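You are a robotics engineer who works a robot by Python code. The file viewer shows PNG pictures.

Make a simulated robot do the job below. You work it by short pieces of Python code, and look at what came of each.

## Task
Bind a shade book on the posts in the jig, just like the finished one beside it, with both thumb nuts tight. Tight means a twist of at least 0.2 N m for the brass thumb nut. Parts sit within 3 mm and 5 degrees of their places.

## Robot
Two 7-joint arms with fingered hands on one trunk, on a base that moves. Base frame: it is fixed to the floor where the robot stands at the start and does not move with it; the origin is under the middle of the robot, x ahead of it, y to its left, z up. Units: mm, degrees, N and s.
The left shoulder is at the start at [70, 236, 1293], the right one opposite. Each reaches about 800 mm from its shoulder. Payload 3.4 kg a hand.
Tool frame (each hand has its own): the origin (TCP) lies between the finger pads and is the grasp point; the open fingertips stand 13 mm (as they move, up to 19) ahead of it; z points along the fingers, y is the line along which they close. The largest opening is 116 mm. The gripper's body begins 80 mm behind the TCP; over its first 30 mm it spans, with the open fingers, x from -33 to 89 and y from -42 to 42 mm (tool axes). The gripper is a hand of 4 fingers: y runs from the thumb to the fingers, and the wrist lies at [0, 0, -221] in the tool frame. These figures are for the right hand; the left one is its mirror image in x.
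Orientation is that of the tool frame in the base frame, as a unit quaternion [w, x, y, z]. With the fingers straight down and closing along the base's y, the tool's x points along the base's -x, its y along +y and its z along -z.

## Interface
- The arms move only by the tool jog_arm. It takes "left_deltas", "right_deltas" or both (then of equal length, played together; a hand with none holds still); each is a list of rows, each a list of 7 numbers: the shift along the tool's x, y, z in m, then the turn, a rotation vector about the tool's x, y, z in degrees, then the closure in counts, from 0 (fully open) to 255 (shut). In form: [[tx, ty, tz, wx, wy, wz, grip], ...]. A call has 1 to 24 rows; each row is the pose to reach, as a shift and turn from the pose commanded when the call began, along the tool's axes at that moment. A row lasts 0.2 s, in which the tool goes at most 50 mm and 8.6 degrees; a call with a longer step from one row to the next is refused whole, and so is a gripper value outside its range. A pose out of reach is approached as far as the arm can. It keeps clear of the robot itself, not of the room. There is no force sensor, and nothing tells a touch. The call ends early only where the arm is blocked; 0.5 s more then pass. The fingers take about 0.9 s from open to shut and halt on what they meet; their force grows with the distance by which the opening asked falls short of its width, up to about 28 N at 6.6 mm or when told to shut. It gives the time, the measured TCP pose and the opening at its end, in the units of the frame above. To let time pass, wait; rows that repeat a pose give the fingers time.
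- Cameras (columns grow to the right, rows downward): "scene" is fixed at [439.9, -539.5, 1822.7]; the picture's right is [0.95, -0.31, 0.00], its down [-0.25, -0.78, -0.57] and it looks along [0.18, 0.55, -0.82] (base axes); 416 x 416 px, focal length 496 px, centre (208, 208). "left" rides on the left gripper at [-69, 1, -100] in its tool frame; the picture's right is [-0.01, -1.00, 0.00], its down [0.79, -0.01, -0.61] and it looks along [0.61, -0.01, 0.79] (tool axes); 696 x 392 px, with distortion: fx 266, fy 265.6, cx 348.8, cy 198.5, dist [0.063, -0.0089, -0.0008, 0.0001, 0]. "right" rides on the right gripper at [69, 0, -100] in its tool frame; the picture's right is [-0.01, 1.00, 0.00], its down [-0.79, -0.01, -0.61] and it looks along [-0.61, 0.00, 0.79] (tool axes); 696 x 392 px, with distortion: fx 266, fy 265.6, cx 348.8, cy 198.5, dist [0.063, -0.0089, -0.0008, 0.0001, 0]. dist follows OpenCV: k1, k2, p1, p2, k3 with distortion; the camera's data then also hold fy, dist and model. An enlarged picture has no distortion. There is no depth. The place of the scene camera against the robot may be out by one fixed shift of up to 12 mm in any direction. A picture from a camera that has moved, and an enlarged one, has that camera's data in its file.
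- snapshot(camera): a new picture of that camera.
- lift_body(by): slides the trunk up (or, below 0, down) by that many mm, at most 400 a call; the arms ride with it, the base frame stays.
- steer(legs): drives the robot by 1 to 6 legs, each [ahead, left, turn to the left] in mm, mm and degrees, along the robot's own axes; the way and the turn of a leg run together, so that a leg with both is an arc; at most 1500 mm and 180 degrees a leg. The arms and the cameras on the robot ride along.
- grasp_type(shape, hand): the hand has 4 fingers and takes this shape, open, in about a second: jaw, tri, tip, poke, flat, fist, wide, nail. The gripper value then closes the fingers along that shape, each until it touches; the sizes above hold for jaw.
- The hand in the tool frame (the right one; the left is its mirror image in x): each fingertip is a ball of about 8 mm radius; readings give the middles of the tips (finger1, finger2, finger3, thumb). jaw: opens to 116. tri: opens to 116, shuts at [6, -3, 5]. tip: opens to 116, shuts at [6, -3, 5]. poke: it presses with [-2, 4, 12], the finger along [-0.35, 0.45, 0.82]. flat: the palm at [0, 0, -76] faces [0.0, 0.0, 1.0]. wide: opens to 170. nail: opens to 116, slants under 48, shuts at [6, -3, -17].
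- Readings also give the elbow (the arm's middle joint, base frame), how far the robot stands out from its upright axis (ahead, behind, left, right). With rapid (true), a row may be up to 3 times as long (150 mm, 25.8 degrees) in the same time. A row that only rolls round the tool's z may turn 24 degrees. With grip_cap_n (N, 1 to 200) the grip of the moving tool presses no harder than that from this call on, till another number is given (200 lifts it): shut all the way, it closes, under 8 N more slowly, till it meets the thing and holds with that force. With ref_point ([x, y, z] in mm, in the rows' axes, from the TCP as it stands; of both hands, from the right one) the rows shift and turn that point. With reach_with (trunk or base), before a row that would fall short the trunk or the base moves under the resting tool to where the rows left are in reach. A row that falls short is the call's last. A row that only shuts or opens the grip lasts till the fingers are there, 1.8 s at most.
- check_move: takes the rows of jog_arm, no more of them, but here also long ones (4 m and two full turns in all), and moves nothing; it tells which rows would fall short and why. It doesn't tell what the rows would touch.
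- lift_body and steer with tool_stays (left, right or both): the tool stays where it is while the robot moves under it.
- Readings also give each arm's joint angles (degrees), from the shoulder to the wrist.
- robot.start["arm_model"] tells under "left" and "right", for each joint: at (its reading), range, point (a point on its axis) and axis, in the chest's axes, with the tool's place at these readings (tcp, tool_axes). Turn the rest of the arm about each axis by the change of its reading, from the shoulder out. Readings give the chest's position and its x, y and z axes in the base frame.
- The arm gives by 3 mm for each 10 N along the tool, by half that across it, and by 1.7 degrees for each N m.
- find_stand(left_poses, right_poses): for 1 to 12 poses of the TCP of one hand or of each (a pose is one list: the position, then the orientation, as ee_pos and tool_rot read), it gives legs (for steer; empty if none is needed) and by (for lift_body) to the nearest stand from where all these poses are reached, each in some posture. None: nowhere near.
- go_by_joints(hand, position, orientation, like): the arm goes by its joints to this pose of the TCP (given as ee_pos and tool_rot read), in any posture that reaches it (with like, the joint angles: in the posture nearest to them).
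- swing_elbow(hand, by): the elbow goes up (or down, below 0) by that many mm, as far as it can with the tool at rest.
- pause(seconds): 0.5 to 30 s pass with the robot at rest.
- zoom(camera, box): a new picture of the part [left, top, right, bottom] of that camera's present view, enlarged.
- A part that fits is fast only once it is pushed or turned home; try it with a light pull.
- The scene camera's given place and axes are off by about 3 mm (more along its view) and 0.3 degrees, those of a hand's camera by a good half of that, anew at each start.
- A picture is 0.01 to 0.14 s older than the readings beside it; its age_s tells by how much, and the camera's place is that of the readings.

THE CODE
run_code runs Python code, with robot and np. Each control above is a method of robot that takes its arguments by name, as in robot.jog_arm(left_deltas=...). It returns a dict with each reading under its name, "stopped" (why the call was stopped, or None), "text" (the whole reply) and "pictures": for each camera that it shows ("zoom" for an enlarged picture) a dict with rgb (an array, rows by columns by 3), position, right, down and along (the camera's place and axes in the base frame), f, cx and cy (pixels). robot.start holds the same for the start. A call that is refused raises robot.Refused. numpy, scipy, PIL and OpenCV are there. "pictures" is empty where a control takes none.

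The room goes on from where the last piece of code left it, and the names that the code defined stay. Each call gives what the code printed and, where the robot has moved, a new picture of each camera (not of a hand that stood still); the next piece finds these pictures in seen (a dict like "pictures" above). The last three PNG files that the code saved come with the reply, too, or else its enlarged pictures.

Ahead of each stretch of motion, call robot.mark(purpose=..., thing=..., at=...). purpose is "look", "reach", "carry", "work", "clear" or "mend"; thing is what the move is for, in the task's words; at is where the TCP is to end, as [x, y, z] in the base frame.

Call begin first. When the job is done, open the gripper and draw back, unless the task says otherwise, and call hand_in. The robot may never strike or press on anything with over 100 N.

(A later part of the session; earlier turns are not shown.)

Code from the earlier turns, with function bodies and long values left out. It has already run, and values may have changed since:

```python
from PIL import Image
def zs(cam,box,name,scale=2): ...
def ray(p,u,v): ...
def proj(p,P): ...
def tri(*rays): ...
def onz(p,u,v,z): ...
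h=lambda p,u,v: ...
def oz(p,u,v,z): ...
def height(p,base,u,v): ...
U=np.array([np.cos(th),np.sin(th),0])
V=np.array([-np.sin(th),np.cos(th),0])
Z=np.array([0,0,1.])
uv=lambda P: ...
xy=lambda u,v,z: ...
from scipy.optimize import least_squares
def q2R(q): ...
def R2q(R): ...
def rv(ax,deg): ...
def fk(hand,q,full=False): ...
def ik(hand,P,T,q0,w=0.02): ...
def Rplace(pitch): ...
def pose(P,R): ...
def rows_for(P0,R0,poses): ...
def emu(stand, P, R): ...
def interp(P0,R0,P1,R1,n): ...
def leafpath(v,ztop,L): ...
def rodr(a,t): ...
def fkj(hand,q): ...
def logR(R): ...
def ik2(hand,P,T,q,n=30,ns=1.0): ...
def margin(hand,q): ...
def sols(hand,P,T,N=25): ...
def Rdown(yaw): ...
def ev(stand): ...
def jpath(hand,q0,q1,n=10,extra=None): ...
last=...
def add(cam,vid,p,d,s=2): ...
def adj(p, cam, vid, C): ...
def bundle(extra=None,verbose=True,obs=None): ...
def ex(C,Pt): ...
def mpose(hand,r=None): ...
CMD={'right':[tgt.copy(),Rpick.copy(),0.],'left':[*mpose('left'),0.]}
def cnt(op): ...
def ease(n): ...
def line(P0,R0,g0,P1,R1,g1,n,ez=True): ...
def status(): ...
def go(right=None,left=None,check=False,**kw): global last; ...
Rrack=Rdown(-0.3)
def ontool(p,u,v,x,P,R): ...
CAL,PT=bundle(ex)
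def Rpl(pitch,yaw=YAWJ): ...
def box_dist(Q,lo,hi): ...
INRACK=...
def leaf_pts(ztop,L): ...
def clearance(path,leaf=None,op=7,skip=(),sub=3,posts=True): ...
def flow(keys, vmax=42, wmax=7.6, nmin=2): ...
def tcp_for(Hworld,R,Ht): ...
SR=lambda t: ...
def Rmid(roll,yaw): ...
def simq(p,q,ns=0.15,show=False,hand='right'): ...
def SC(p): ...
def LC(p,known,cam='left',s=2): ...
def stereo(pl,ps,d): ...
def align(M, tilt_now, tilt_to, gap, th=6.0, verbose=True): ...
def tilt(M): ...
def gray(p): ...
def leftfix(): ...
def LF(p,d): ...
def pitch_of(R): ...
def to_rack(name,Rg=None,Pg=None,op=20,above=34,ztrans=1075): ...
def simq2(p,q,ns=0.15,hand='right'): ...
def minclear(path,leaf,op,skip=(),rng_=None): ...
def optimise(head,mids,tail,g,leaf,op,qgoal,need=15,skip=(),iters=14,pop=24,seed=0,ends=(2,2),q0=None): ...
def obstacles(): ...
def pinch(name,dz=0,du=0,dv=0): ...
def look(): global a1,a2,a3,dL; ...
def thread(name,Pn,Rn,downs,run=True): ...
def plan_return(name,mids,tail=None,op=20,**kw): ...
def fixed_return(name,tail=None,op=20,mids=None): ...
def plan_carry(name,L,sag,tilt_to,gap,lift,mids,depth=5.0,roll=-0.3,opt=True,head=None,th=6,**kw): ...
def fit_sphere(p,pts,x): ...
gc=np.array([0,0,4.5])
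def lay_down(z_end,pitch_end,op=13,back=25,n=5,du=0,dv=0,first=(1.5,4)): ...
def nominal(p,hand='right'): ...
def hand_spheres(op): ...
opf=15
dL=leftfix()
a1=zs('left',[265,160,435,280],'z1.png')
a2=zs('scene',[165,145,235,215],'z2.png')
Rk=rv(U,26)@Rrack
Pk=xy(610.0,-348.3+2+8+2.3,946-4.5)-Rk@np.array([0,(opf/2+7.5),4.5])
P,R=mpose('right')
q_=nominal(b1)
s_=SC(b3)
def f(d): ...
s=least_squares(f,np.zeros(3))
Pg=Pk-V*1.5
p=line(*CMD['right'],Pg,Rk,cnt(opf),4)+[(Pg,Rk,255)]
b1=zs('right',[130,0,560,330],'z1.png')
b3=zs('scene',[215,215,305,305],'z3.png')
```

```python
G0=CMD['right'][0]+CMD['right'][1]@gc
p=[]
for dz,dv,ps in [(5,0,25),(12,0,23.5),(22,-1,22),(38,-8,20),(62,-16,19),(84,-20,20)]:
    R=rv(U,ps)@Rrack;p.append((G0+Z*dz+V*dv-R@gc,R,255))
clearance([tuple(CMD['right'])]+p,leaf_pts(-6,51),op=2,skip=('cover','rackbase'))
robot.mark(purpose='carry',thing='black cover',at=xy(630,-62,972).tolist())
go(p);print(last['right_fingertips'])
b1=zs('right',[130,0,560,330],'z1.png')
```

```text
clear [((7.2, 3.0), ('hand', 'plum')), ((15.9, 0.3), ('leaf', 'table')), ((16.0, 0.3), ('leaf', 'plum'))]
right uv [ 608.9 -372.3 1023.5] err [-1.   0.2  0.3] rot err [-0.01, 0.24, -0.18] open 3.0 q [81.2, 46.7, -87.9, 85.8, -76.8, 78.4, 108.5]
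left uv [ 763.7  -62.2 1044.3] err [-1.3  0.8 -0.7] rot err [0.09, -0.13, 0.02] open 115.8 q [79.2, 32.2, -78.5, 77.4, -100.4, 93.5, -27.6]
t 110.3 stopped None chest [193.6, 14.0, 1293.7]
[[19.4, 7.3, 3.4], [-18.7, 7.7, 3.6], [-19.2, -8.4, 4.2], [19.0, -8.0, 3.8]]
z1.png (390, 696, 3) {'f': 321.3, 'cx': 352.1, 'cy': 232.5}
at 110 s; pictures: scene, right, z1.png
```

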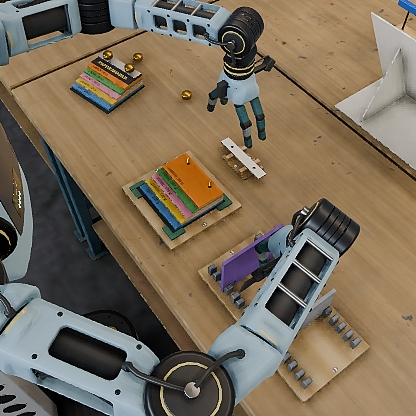

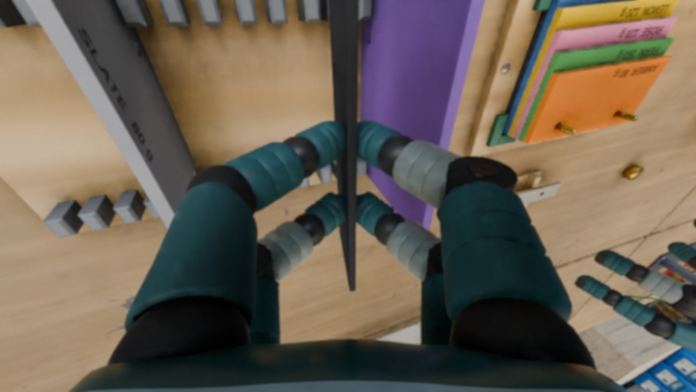

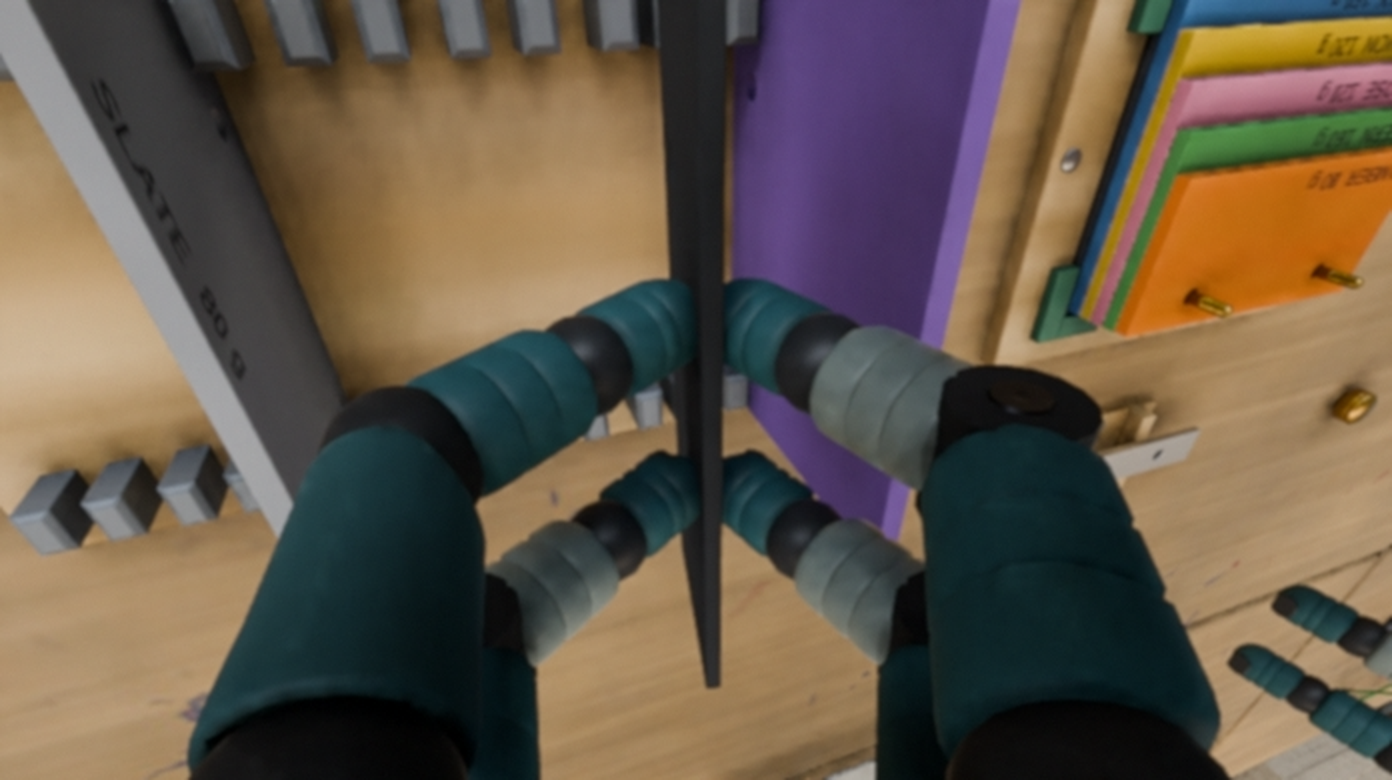

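```python
Pc,Rc,g=CMD['right']
p,xc=plan_carry('cover',51,4,20,11,0,[(604,-345,1072,38,4),(598,-185,1062,68,18),(610,-85,1010,82,60)],depth=7.5,head=[(Pc,Rc,255)],need=22,th=4)
```

```text
end [632.6 -62.2 971.8]
cost 79.6 [[610.0, -362.0, 1071.0, 37.0, 8.0], [590.0, -222.0, 1078.0, 72.0, 6.0], [593.0, -84.0, 1034.0, 87.0, 63.0]]
clear [((6.9, 20.0), ('leaf', 'postA')), ((7.9, 20.0), ('leaf', 'postB')), ((8.6, 20.0), ('hand', 'st4')), ((10.0, 20.0), ('hand', 'st3')), ((14.6, 20.0), ('hand', 'st2')), ((21.5, 20.0), ('hand', 'st1')), ((22.9, 20.0), ('hand', 'postA')), ((22.9, 20.0), ('leaf', 'st4')), ((24.6, 2.3), ('leaf', 'plum')), ((24.6, 20.0), ('hand', 'postB')), ((28.4, 20.0), ('hand', 'st0')), ((29.9, 20.0), ('leaf', 'st3'))]
every row is in reach
[ 609.9 -371.8 1037.1] [ 80.5  48.2 -86.5  85.6 -73.7  77.8 108.4] 0.0 [ 309.8 -531.3 1263.7]
[ 609.9 -367.6 1060.1] [ 79.8  51.2 -83.6  86.5 -67.9  76.6 109.2] 0.0 [ 297.2 -538.  1264.2]
[ 609.8 -360.1 1071. ] [ 77.4  52.6 -81.2  85.5 -61.5  75.3 107. ] 0.0 [ 289.9 -540.6 1258.6]
[ 607.1 -341.9 1073.5] [ 73.8  53.  -79.2  85.4 -55.2  73.3 103.7] 0.0 [ 285.7 -540.8 1248.4]
[ 602.2 -314.8 1075.3] [ 69.6  53.2 -77.4  87.  -49.3  70.2 100.9] 0.0 [ 281.5 -540.1 1236.4]
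[ 596.5 -281.7 1076.5] [ 65.   52.6 -75.7  89.5 -43.9  66.3  97.6] 0.0 [ 278.7 -537.4 1222.1]
[ 590.9 -242.3 1077.4] [ 59.8  50.9 -74.2  92.  -39.   61.6  93.7] 0.0 [ 278.9 -531.4 1204.7]
[ 589.6 -198.7 1076.5] [ 54.9  48.5 -73.1  95.9 -36.6  53.6  90.6] 0.0 [ 279.7 -523.2 1186. ]
[ 589.8 -170.2 1072.4] [ 49.6  49.1 -72.6 102.7 -36.5  40.7  89.3] 0.0 [ 267.7 -521.3 1172.3]
[ 590.1 -150.3 1067.7] [ 44.7  49.4 -72.5 108.6 -37.3  28.   88. ] 0.0 [ 256.2 -518.7 1160.1]
[ 590.5 -134.  1062.6] [ 39.9  48.7 -72.7 113.5 -38.5  15.5  86.4] 0.0 [ 247.  -513.1 1146.5]
[ 590.9 -119.8 1057.1] [ 34.9  46.7 -72.9 117.  -40.3   3.4  84.4] 0.0 [ 239.8 -503.2 1129.8]
[ 591.3 -107.3 1051. ] [ 29.2  43.2 -72.6 119.  -42.9  -7.9  82. ] 0.0 [ 232.8 -487.3 1109.1]
[ 591.9  -96.1 1044.2] [ 23.   38.4 -72.  119.5 -47.  -18.   80. ] 0.0 [ 224.6 -464.5 1085.7]
[ 592.7  -86.2 1036.2] [ 17.2  32.5 -71.6 118.3 -52.3 -27.   78.8] 0.0 [ 215.5 -435.7 1063.4]
[ 596.2  -77.5 1024.9] [ 13.1  26.  -72.  115.4 -56.3 -35.6  77.6] 0.0 [ 211.5 -404.3 1046.1]
[ 605.7  -70.4 1009.5] [ 11.3  19.1 -72.5 110.8 -56.8 -43.7  75.1] 0.0 [ 215.5 -372.  1034.6]
[617.9 -65.2 992.3] [ 10.3  12.  -72.1 105.  -56.2 -50.8  72.6] 0.0 [ 223.  -339.4 1027.9]
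[628.2 -62.7 978. ] [  9.9   6.4 -71.3  99.6 -55.7 -55.7  71.3] 0.0 [ 230.3 -313.7 1026. ]
[632.6 -62.2 971.8] [  9.9   4.  -70.9  97.1 -55.5 -57.8  71. ] 0.0 [ 234.1 -302.8 1026.1]
rows 20 err 0.0 margin 25 maxstep 13 end [  9.9   4.  -70.9  97.1 -55.5 -57.8  71. ]
at 110 s; pictures: scene
```

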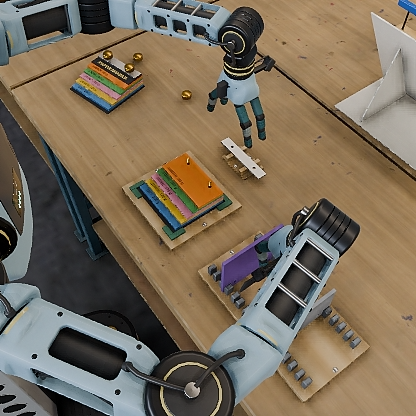

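```python
p,xc=plan_carry('cover',51,4,20,11,0,[(609,-360,1072,37,7),(598,-222,1074,71,8),(614,-84,1026,86,63)],depth=7.5,head=[(Pc,Rc,255)],opt=False,th=4)
robot.mark(purpose='carry',thing='black cover',at=p[-1][0].tolist())
go(p,grip_cap_n=200);INRACK.pop('cover');print(last['right_fingertips'])
def look2(bl=[265,170,435,290],bs=[160,135,235,210],gamma=0.6):
    global a1,a2,dL
    dL=leftfix()
    a1=zs('left',bl,'z1.png');a2=zs('scene',bs,'z2.png')
    for a,n in ((a1,'z1.png'),(a2,'z2.png')):
        im=Image.fromarray((255*(a['rgb']/255.)**gamma).astype(np.uint8));im.resize((im.width*2,im.height*2),Image.LANCZOS).save(n)
look2()
```

```text
end [632.6 -62.2 971.8]
clear [((6.9, 19.0), ('leaf', 'postA')), ((7.9, 19.0), ('leaf', 'postB')), ((8.6, 19.0), ('hand', 'st4')), ((10.0, 19.0), ('hand', 'st3')), ((14.6, 19.0), ('hand', 'st2')), ((21.5, 19.0), ('hand', 'st1')), ((22.9, 19.0), ('hand', 'postA')), ((22.9, 19.0), ('leaf', 'st4')), ((24.6, 19.0), ('hand', 'postB')), ((26.0, 1.7), ('leaf', 'plum')), ((28.4, 19.0), ('hand', 'st0')), ((29.6, 10.0), ('hand', 'plum')), ((29.9, 19.0), ('leaf', 'st3'))]
every row is in reach
[ 609.9 -371.6 1038.8] [ 80.6  48.2 -86.3  85.3 -73.2  78.1 107.9] 0.0 [ 310.  -531.3 1263.9]
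[ 609.5 -366.2 1063.8] [ 79.8  51.  -83.2  85.9 -66.8  77.3 108. ] 0.0 [ 298.  -537.6 1264.3]
[ 608.7 -357.  1072.2] [ 77.   52.3 -80.9  85.  -60.3  75.7 105.6] 0.0 [ 290.8 -540.1 1257.3]
[ 606.6 -335.6 1073. ] [ 73.1  52.7 -78.9  85.4 -54.1  72.9 102.8] 0.0 [ 286.4 -540.  1245.8]
[ 603.7 -305.3 1073.5] [ 68.5  52.5 -77.1  87.2 -48.3  68.9 100.2] 0.0 [ 283.  -538.4 1232.3]
[ 600.5 -268.4 1073.8] [ 63.5  51.4 -75.4  89.7 -43.1  64.   97.1] 0.0 [ 281.7 -534.3 1216.1]
[ 598.  -224.5 1074. ] [ 58.2  48.9 -73.9  92.4 -38.9  58.   93.4] 0.0 [ 283.7 -526.1 1196.6]
[ 599.1 -184.6 1070.8] [ 52.8  47.9 -73.1  98.3 -37.9  46.2  91.5] 0.0 [ 277.9 -520.5 1179. ]
[ 600.9 -159.9 1065.4] [ 47.8  48.1 -72.9 104.4 -38.5  33.   90.5] 0.0 [ 267.2 -517.6 1165.2]
[ 602.8 -140.9 1059.4] [ 43.2  47.5 -73.3 109.4 -39.9  20.   89.5] 0.0 [ 258.6 -512.3 1151.3]
[ 605.  -124.9 1053. ] [ 38.7  45.7 -74.1 113.  -41.7   7.2  88.2] 0.0 [ 252.9 -503.4 1135.7]
[ 607.3 -111.  1046. ] [ 34.2  42.5 -74.9 115.1 -44.   -5.1  86.5] 0.0 [ 249.2 -489.5 1117.2]
[ 609.8  -98.6 1038.4] [ 29.2  37.9 -75.1 115.6 -46.9 -16.3  84.6] 0.0 [ 245.5 -469.1 1095.6]
[ 612.7  -87.8 1029.8] [ 24.1  32.2 -75.  114.4 -50.9 -26.4  83. ] 0.0 [ 240.9 -442.4 1073.4]
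[ 616.4  -78.6 1019. ] [ 20.   25.8 -75.3 111.6 -54.2 -35.8  81.7] 0.0 [ 238.4 -412.  1055. ]
[ 621.1  -70.9 1005.2] [ 17.5  19.3 -75.8 107.9 -54.4 -44.8  78.8] 0.0 [ 240.4 -380.9 1042.4]
[626.3 -65.3 989.9] [ 15.6  12.7 -75.6 103.4 -53.7 -52.9  75.9] 0.0 [ 243.6 -349.2 1034.2]
[630.7 -62.7 977.3] [ 14.4   7.5 -75.   99.2 -53.2 -58.6  74.1] 0.0 [ 246.8 -324.1 1030.8]
[632.6 -62.2 971.8] [ 13.9   5.2 -74.6  97.1 -53.1 -60.9  73.6] 0.0 [ 248.5 -313.3 1030.2]
rows 19 err 0.0 margin 28 maxstep 13 end [ 13.9   5.2 -74.6  97.1 -53.1 -60.9  73.6]
right uv [632.2 -60.9 971.6] err [-0.4  1.3 -0.2] rot err [-0.02, 0.23, -0.03] open 2.8 q [15.4, 5.6, -75.8, 97.9, -51.9, -62.2, 73.7]
left uv [ 763.9  -62.7 1043.7] err [-1.1  0.3 -1.3] rot err [-0.02, -0.11, 0.02] open 115.8 q [79.2, 32.0, -78.5, 77.1, -100.4, 93.4, -27.7]
t 115.4 stopped None chest [191.3, 16.1, 1294.4]
[[19.4, 7.3, 3.4], [-19.2, 7.9, 3.3], [-19.1, -6.3, 3.1], [19.2, -5.6, 3.2]]
left fix 12 [0.26, 0.49, 1.2, 0.04, 0.04, -0.04] rms px 0.15
z1.png (390, 696, 3) {'f': 866.9, 'cx': 344.1, 'cy': 92.7}
z2.png (416, 416, 3) {'f': 2752.2, 'cx': 266.2, 'cy': 404.9}
at 115 s; pictures: scene, right, z1.png, z2.png
```

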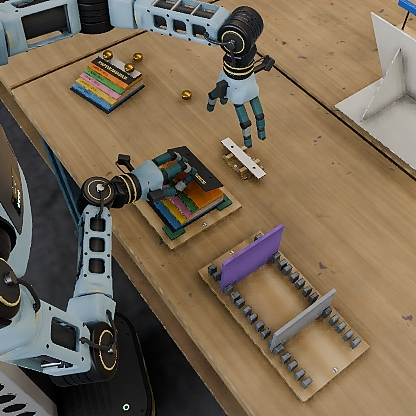

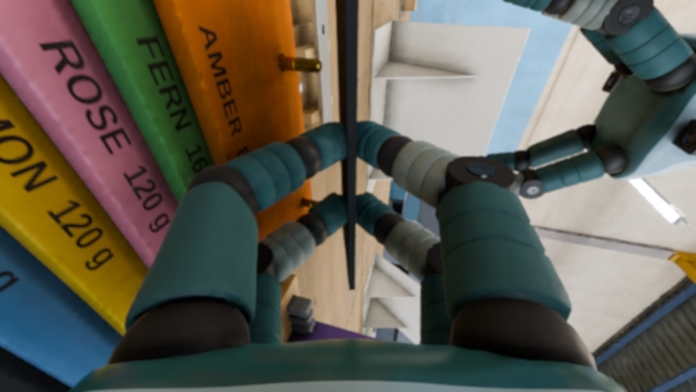

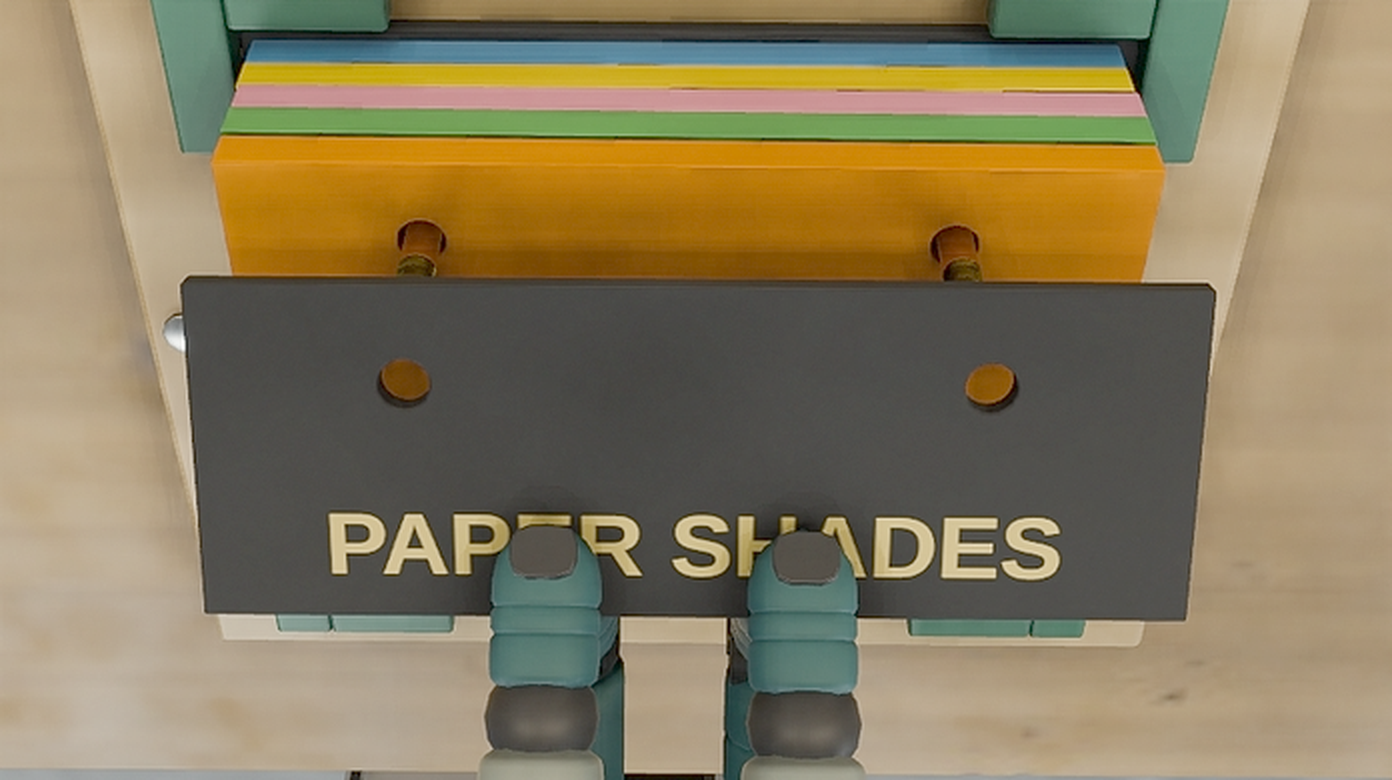

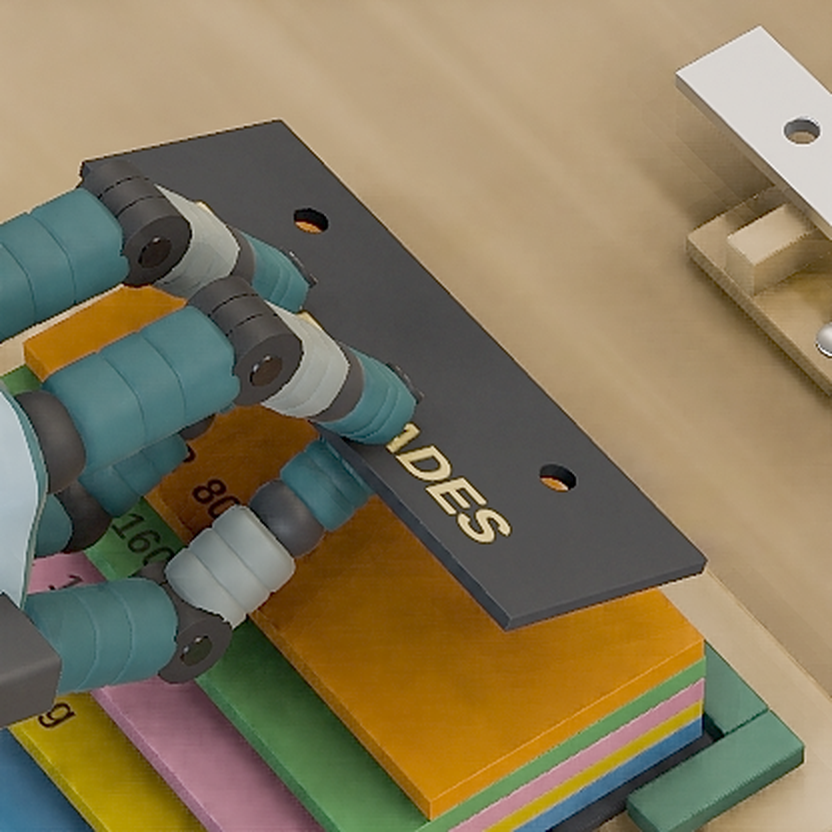

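```python
M=stereo(LF(a1,dL),SC(a2),{'hA':((404,382.5),(311,220.5)),'hB':((991.5,387),(558,477.5)),'cFL':((181,284),(280,120)),'cFR':((1217,293),(706,561)),'cNL':((204,612),(80,162)),'cNR':((1187,620),(507,620))})
print(tilt(M))
for tt in (20,22,24):
    Pn,Rn=align(M,tilt(M),tt,0,th=3.5)
    p=[(Pn-Z*d,Rn,255) for d in (0,3,5)];clearance([tuple(CMD['right'])]+p,op=2);print(uv(p[-1][0]),pitch_of(Rn))
```

```text
hA [660.3 -23.1 965.1] [0.2, 0.2] tool [38.   1.7 28.6]
hB [ 660.5 -106.8  965.4] [0.1, 0.1] tool [-45.8   1.8  29.2]
cFL [673.7   7.6 959.5] [0.1, 0.1] tool [68.7  0.2 42.9]
cFR [ 673.8 -137.5  960.2] [0.2, 0.2] tool [-76.4   0.3  43.6]
cNL [625.6   8.1 978.1] [0.2, 0.2] tool [68.9  4.7 -8.5]
cNR [ 625.8 -137.6  978.8] [0.5, 0.5] tool [-76.8   4.8  -7.7]
21.209435786015
holes off (u,v,z) [-1.1 -1.1 10. ] turn [0.23, -0.0, -0.27] tcp shift [  1.    1.2 -10.6]
clear [((-4.7, 3.0), ('hand', 'st3')), ((-4.4, 3.0), ('hand', 'st4')), ((-0.4, 3.0), ('hand', 'st2')), ((6.5, 3.0), ('hand', 'st1')), ((13.4, 3.0), ('hand', 'st0')), ((18.7, 3.0), ('hand', 'postA')), ((19.8, 3.0), ('hand', 'board')), ((22.4, 3.0), ('hand', 'postB')), ((24.5, 3.0), ('hand', 'jig'))]
[633.5 -60.9 956.2] 14.790428982826525
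holes off (u,v,z) [-1.2 -1.1 10. ] turn [0.23, -0.0, -0.27] tcp shift [ 1.3  1.2 -9.6]
clear [((-2.7, 3.0), ('hand', 'st4')), ((-2.3, 3.0), ('hand', 'st3')), ((2.2, 3.0), ('hand', 'st2')), ((9.1, 3.0), ('hand', 'st1')), ((16.0, 3.0), ('hand', 'st0')), ((18.7, 3.0), ('hand', 'postA')), ((22.3, 3.0), ('hand', 'postB')), ((22.4, 3.0), ('hand', 'board')), ((27.1, 3.0), ('hand', 'jig'))]
[633.8 -60.9 957.1] 16.790384999245184
holes off (u,v,z) [-1.2 -1.1 10.1] turn [0.23, -0.0, -0.27] tcp shift [ 1.6  1.2 -8.7]
clear [((-1.1, 3.0), ('hand', 'st4')), ((0.2, 3.0), ('hand', 'st3')), ((4.9, 3.0), ('hand', 'st2')), ((11.8, 3.0), ('hand', 'st1')), ((18.6, 3.0), ('hand', 'postA')), ((18.7, 3.0), ('hand', 'st0')), ((22.3, 3.0), ('hand', 'postB')), ((25.1, 3.0), ('hand', 'board')), ((29.8, 3.0), ('hand', 'jig'))]
[634.2 -60.9 958.1] 18.790340078910795
at 115 s; pictures: none, as the robot has not moved
```

```python
Pn,Rn=align(M,tilt(M),25,4.0,th=3.5)
Pn=Pn-U*0.4
p=line(*CMD['right'],Pn,Rn,255,2,ez=False)
clearance([tuple(CMD['right'])]+p,op=2)
go(p);look2()
```

```text
holes off (u,v,z) [-1.3 -1.1  6.1] turn [0.23, -0.0, -0.27] tcp shift [ 1.8  1.2 -4.2]
clear [((8.0, 2.0), ('hand', 'st4')), ((10.4, 2.0), ('hand', 'st3')), ((15.2, 2.0), ('hand', 'st2')), ((20.5, 2.0), ('hand', 'postA')), ((22.1, 2.0), ('hand', 'st1')), ((24.0, 2.0), ('hand', 'postB')), ((29.0, 2.0), ('hand', 'st0'))]
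right uv [634.  -58.7 967.9] err [0.  2.2 0.4] rot err [-0.05, 0.17, -0.15] open 2.8 q [15.3, 4.3, -74.5, 97.9, -47.4, -63.5, 70.2]
left uv [ 763.8  -62.6 1043.7] err [-1.2  0.4 -1.3] rot err [-0.02, -0.11, 0.02] open 115.8 q [79.2, 32.0, -78.5, 77.1, -100.4, 93.4, -27.7]
t 116.3 stopped None chest [191.3, 16.3, 1294.4]
left fix 12 [0.28, 0.42, 1.28, 0.04, 0.02, -0.04] rms px 0.18
z1.png (390, 696, 3) {'f': 866.9, 'cx': 344.1, 'cy': 92.7}
z2.png (416, 416, 3) {'f': 2752.2, 'cx': 266.2, 'cy': 404.9}
at 116 s; pictures: scene, right, z1.png, z2.png
```

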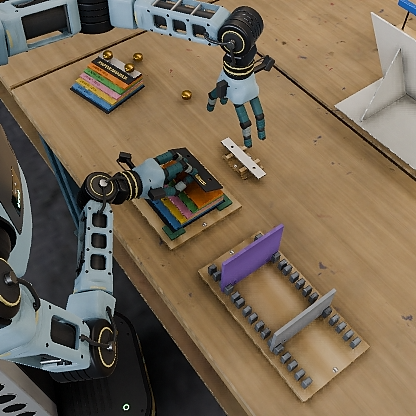

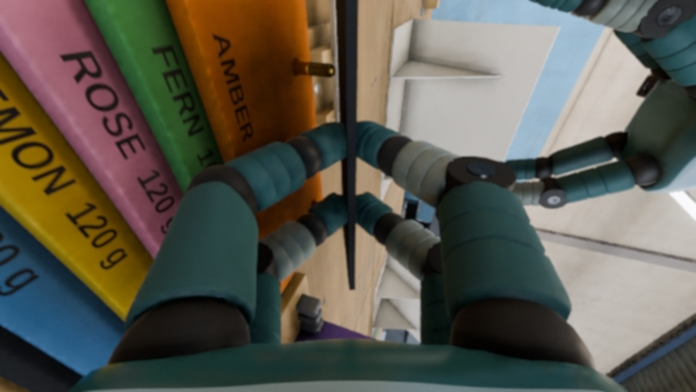

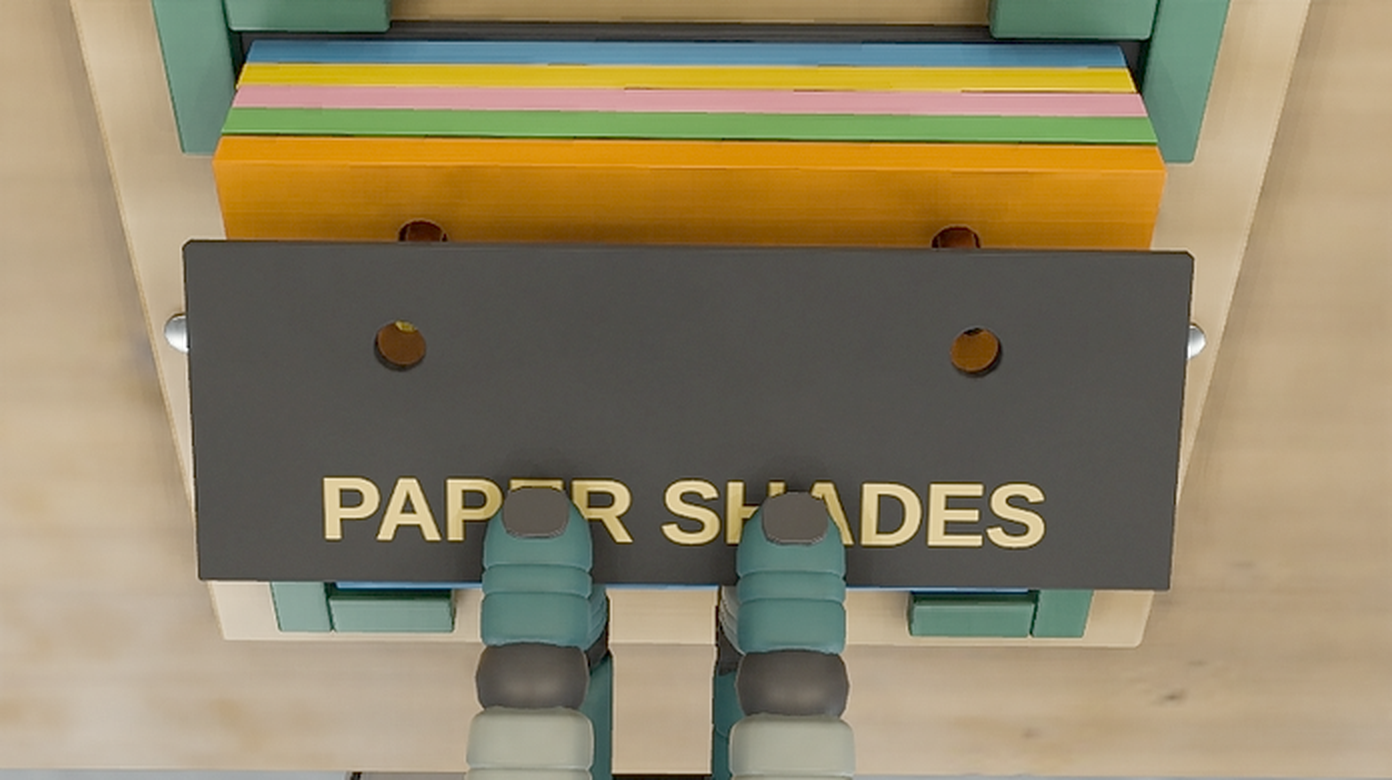

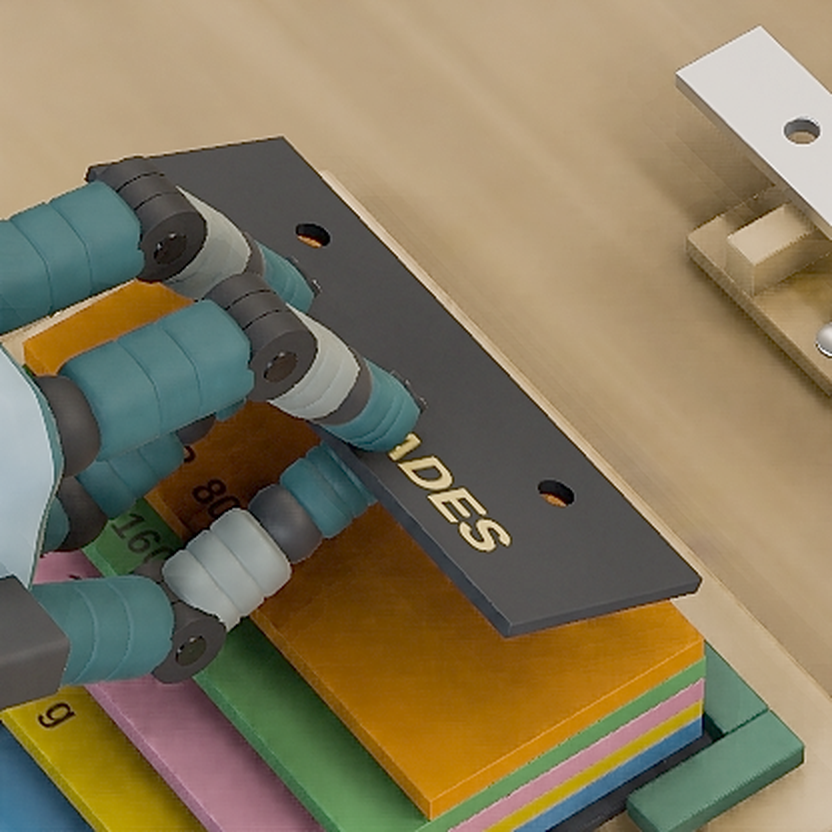

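```python
M=stereo(LF(a1,dL),SC(a2),{'hA':((400.5,345),(313,235.5)),'hB':((976,351.5),(556,493)),'cFL':((184,245),(283,137)),'cFR':((1195,257),(701,579)),'cNL':((199,579),(87,167)),'cNR':((1169,589),(509,627))})
print(tilt(M))
Pn,Rn=align(M,tilt(M),25,0,th=3.5)
p=[(Pn-Z*d,Rn,255) for d in (0,3,4.5)];clearance([tuple(CMD['right'])]+p,op=2);print(uv(p[-1][0]),pitch_of(Rn))
# real room under the far lower finger, from the scene picture
P,R=mpose('right');print(uv(oz(SC(a2),195,648,930)),ontool(SC(a2),191/2,651/2,-29.5,P,R))
```

```text
hA [661.5 -21.7 958.4] [0.2, 0.2] tool [37.4  0.4 28.7]
hB [ 661.1 -105.3  958.5] [0.1, 0.1] tool [-46.2   0.5  29.2]
cFL [675.    8.8 952.3] [0.1, 0.1] tool [68.  -0.7 43.1]
cFR [ 674.1 -136.   952.5] [0.3, 0.3] tool [-76.8  -0.7  43.8]
cNL [628.    9.5 973.7] [0.2, 0.2] tool [68.2  3.3 -8.4]
cNR [ 627.2 -135.8  973.9] [0.2, 0.2] tool [-77.2   3.4  -7.6]
24.48046205203766
holes off (u,v,z) [-0.4  0.3  3.3] turn [0.12, -0.0, 0.12] tcp shift [ 0.5 -0.4 -3.1]
clear [((1.3, 3.0), ('hand', 'st4')), ((3.3, 3.0), ('hand', 'st3')), ((8.1, 3.0), ('hand', 'st2')), ((15.0, 3.0), ('hand', 'st1')), ((19.5, 3.0), ('hand', 'postA')), ((21.9, 3.0), ('hand', 'st0')), ((22.5, 3.0), ('hand', 'postB')), ((28.3, 3.0), ('hand', 'board'))]
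[634.4 -61.3 959.9] 20.310495967368855
[593.  -75.6 930. ] [-29.5 -34.9 -39.2]
at 116 s; pictures: none, as the robot has not moved
```

```python
p=[(Pn-Z*d,Rn,255) for d in (-1.2,1,3,4.8)]
robot.mark(purpose='carry',thing='black cover',at=p[-1][0].tolist())
go(p);look2()
```

```text
right uv [635.  -61.1 961.5] err [0.6 0.3 1.9] rot err [-0.03, -0.01, 0.19] open 2.8 q [15.2, 4.5, -74.4, 97.1, -47.2, -62.5, 70.7]
left uv [ 763.8  -62.6 1043.7] err [-1.2  0.4 -1.3] rot err [-0.02, -0.11, 0.02] open 115.8 q [79.2, 32.0, -78.5, 77.1, -100.4, 93.4, -27.7]
t 117.3 stopped None chest [191.3, 16.2, 1294.4]
left fix 12 [0.29, 0.44, 1.24, 0.04, 0.03, -0.04] rms px 0.18
z1.png (390, 696, 3) {'f': 866.9, 'cx': 344.1, 'cy': 92.7}
z2.png (416, 416, 3) {'f': 2752.2, 'cx': 266.2, 'cy': 404.9}
at 117 s; pictures: scene, right, z1.png, z2.png
```

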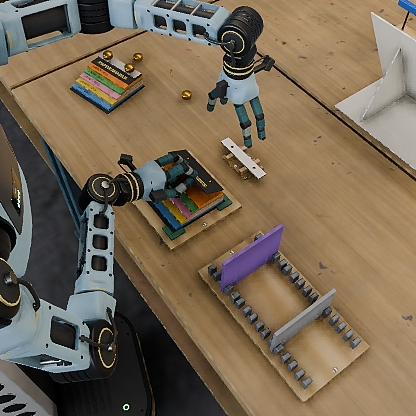

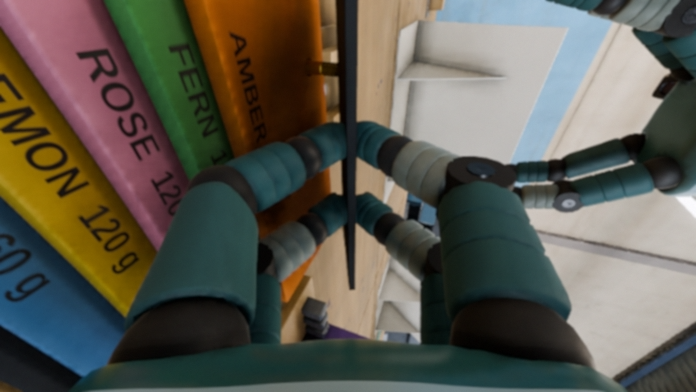

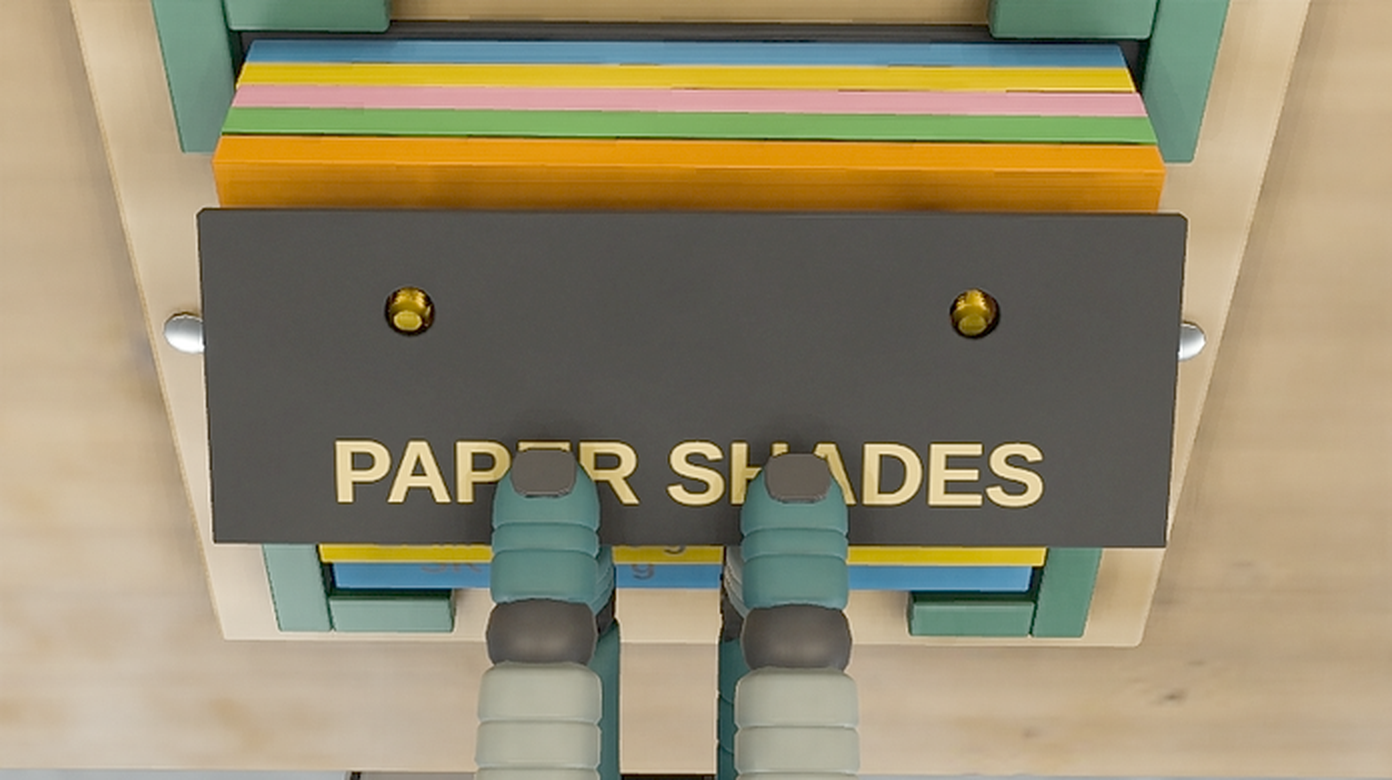

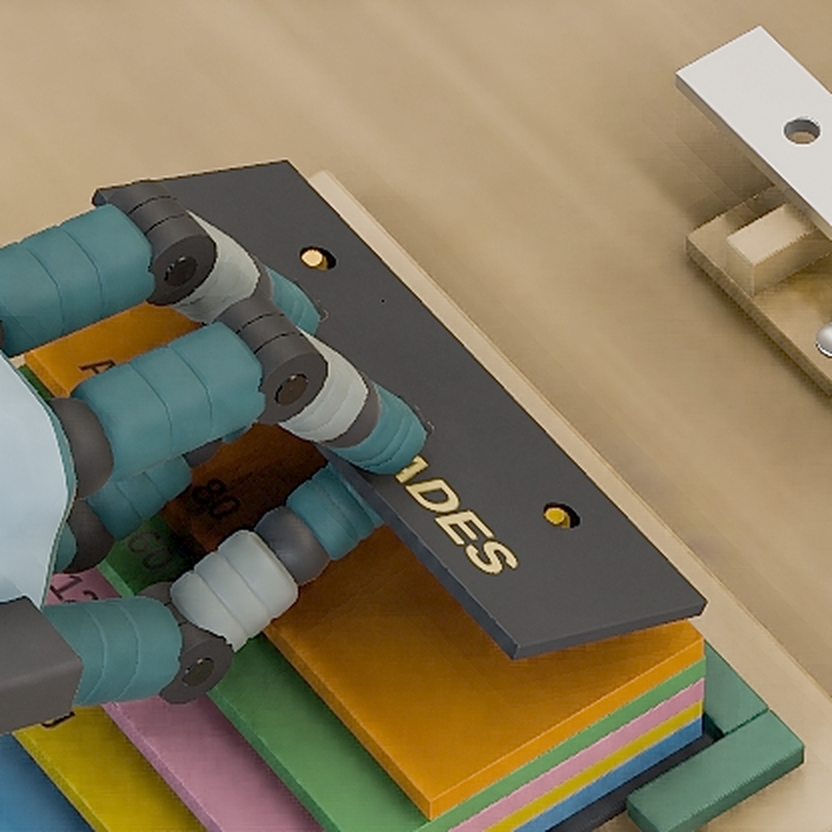

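```python
p=lay_down(943.6,38,op=9,du=-1.5,dv=0,back=27,first=(0.8,6),n=3)
robot.mark(purpose='carry',thing='black cover',at=p[3][0].tolist())
go(p[:4]);prest=p[4:]
look2()
```

```text
ball from [633.1 -61.3 947.7]
clear [((2.2, 6.3), ('hand', 'st4')), ((7.6, 0.3), ('hand', 'st3')), ((12.7, 0.3), ('hand', 'st2')), ((15.0, 3.0), ('hand', 'postA')), ((18.4, 3.0), ('hand', 'postB')), ((19.6, 0.3), ('hand', 'st1')), ((26.5, 0.3), ('hand', 'st0'))]
right uv [634.9 -60.8 956.5] err [-0.6  0.5  0.7] rot err [-0.02, 0.12, -0.12] open 9.7 q [17.9, -0.2, -68.0, 99.7, -24.3, -73.8, 53.7]
left uv [ 763.9  -62.7 1043.7] err [-1.1  0.3 -1.3] rot err [-0.02, -0.11, 0.02] open 115.8 q [79.3, 32.0, -78.5, 77.1, -100.4, 93.5, -27.7]
t 118.8 stopped None chest [192.9, 15.3, 1293.4]
left fix 12 [0.16, 0.44, 1.37, 0.03, 0.01, -0.05] rms px 0.19
z1.png (390, 696, 3) {'f': 866.9, 'cx': 344.1, 'cy': 92.7}
z2.png (416, 416, 3) {'f': 2752.2, 'cx': 266.2, 'cy': 404.9}
at 119 s; pictures: scene, right, z1.png, z2.png
```

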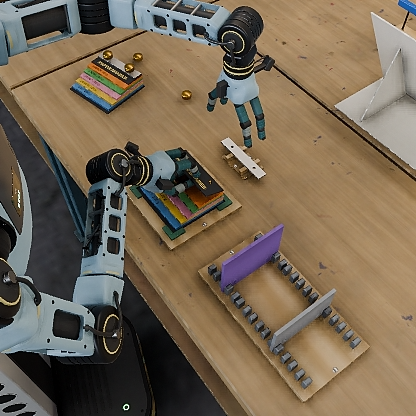

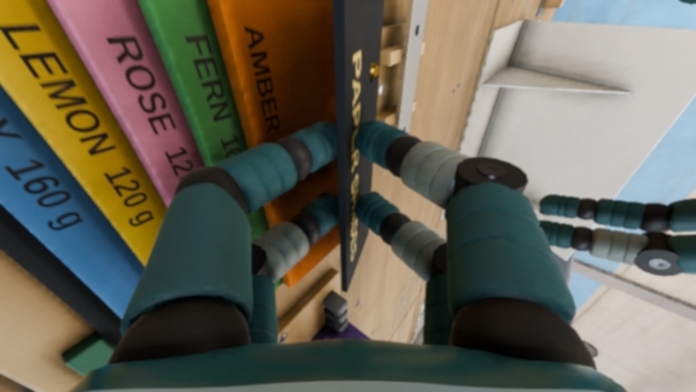

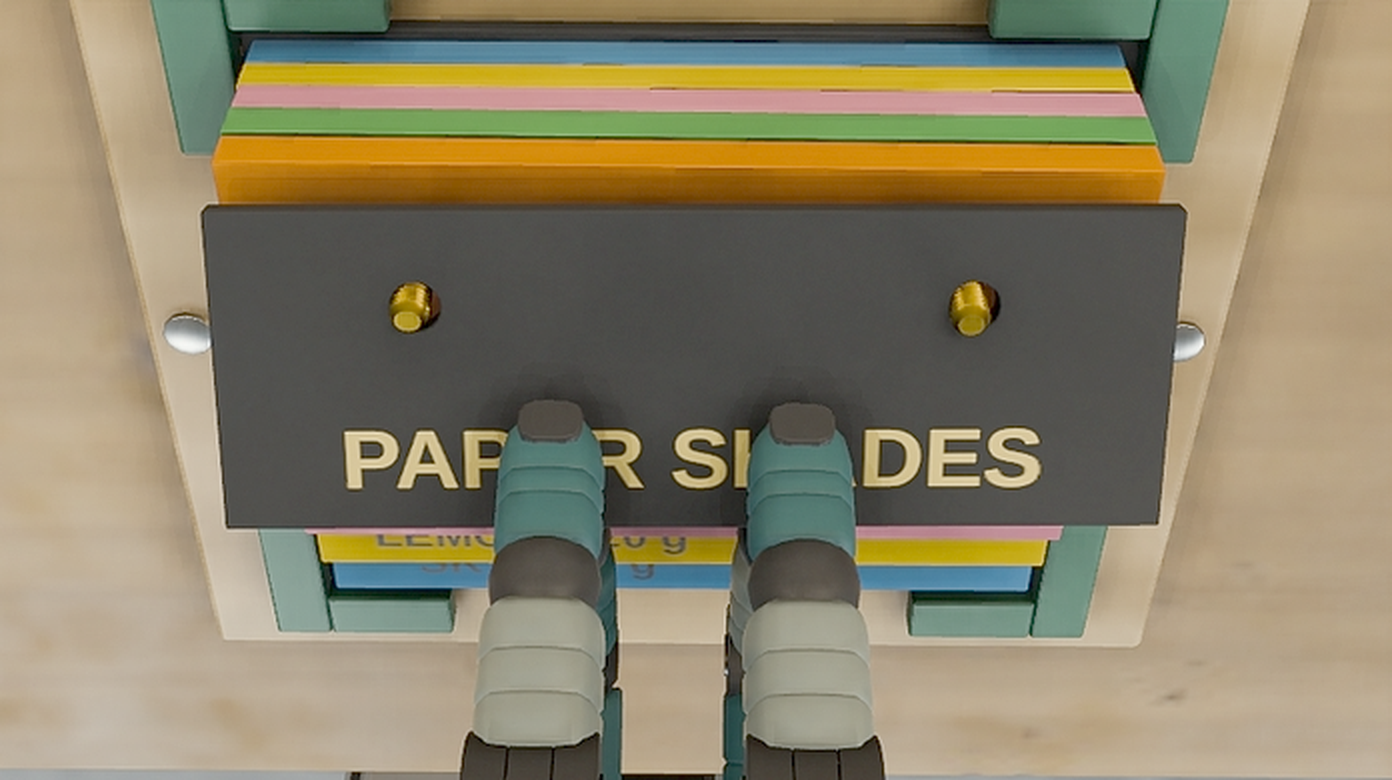

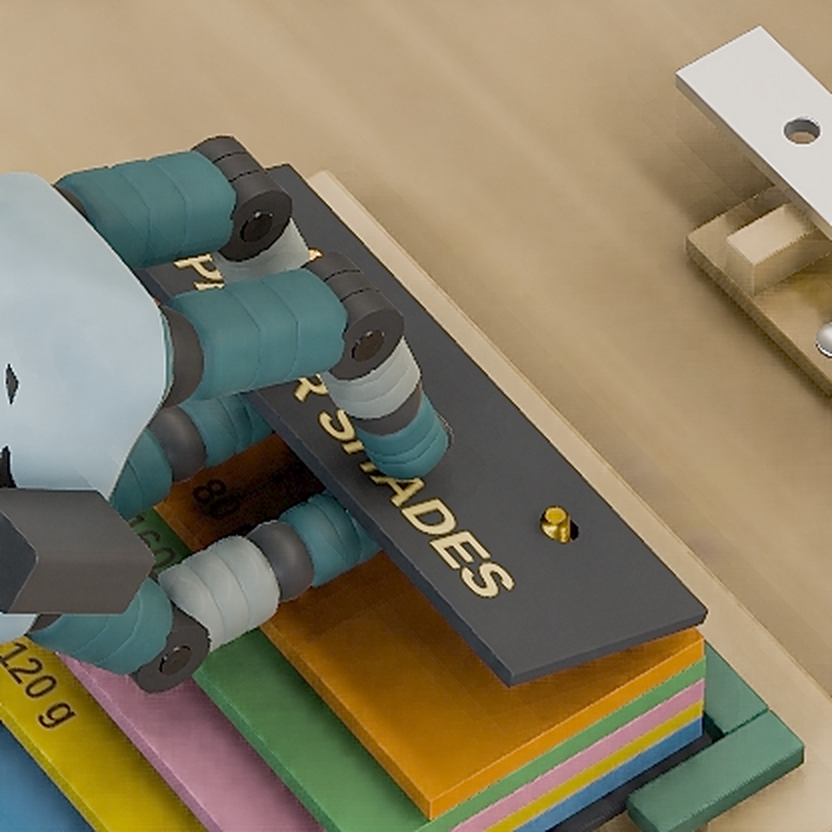

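```python
Pc,Rc,g=CMD['right'];B0=Pc+Rc@np.array([0,-12,4.5]);b=np.array([0,-15,4.5])
prest=[(B0-U*d-Rc@b+Z*dz,Rc,cnt(15)) for d,dz in ((3,0.6),(9,0.3),(16,0),(22,0),(27,0))]
clearance(prest,op=15)
robot.mark(purpose='clear',thing='black cover',at=prest[-1][0].tolist())
go(prest);look2(bl=[265,160,435,280],bs=[165,145,235,215],gamma=0.75)
```

```text
clear [((2.2, 3.0), ('hand', 'st4')), ((9.2, 2.0), ('hand', 'st3')), ((16.1, 4.0), ('hand', 'st2')), ((18.4, 0.3), ('hand', 'postA')), ((21.4, 0.3), ('hand', 'postB')), ((23.0, 2.0), ('hand', 'st1')), ((29.9, 2.0), ('hand', 'st0'))]
right uv [609.9 -62.5 958.4] err [-0.5 -1.2  0.2] rot err [0.07, -0.0, -0.15] open 16.2 q [15.1, 2.0, -69.7, 104.8, -26.6, -76.2, 54.1]
left uv [ 763.7  -62.8 1043.7] err [-1.3  0.2 -1.3] rot err [-0.02, -0.11, 0.02] open 115.8 q [79.3, 32.0, -78.5, 77.1, -100.4, 93.5, -27.7]
t 120.2 stopped None chest [192.7, 15.2, 1293.4]
left fix 11 [0.2, 0.38, 1.29, 0.05, 0.01, -0.05] rms px 0.16
z1.png (390, 696, 3) {'f': 865.8, 'cx': 344.1, 'cy': 125.1}
z2.png (416, 416, 3) {'f': 2948.8, 'cx': 255.5, 'cy': 374.4}
at 120 s; pictures: scene, right, z1.png, z2.png
```

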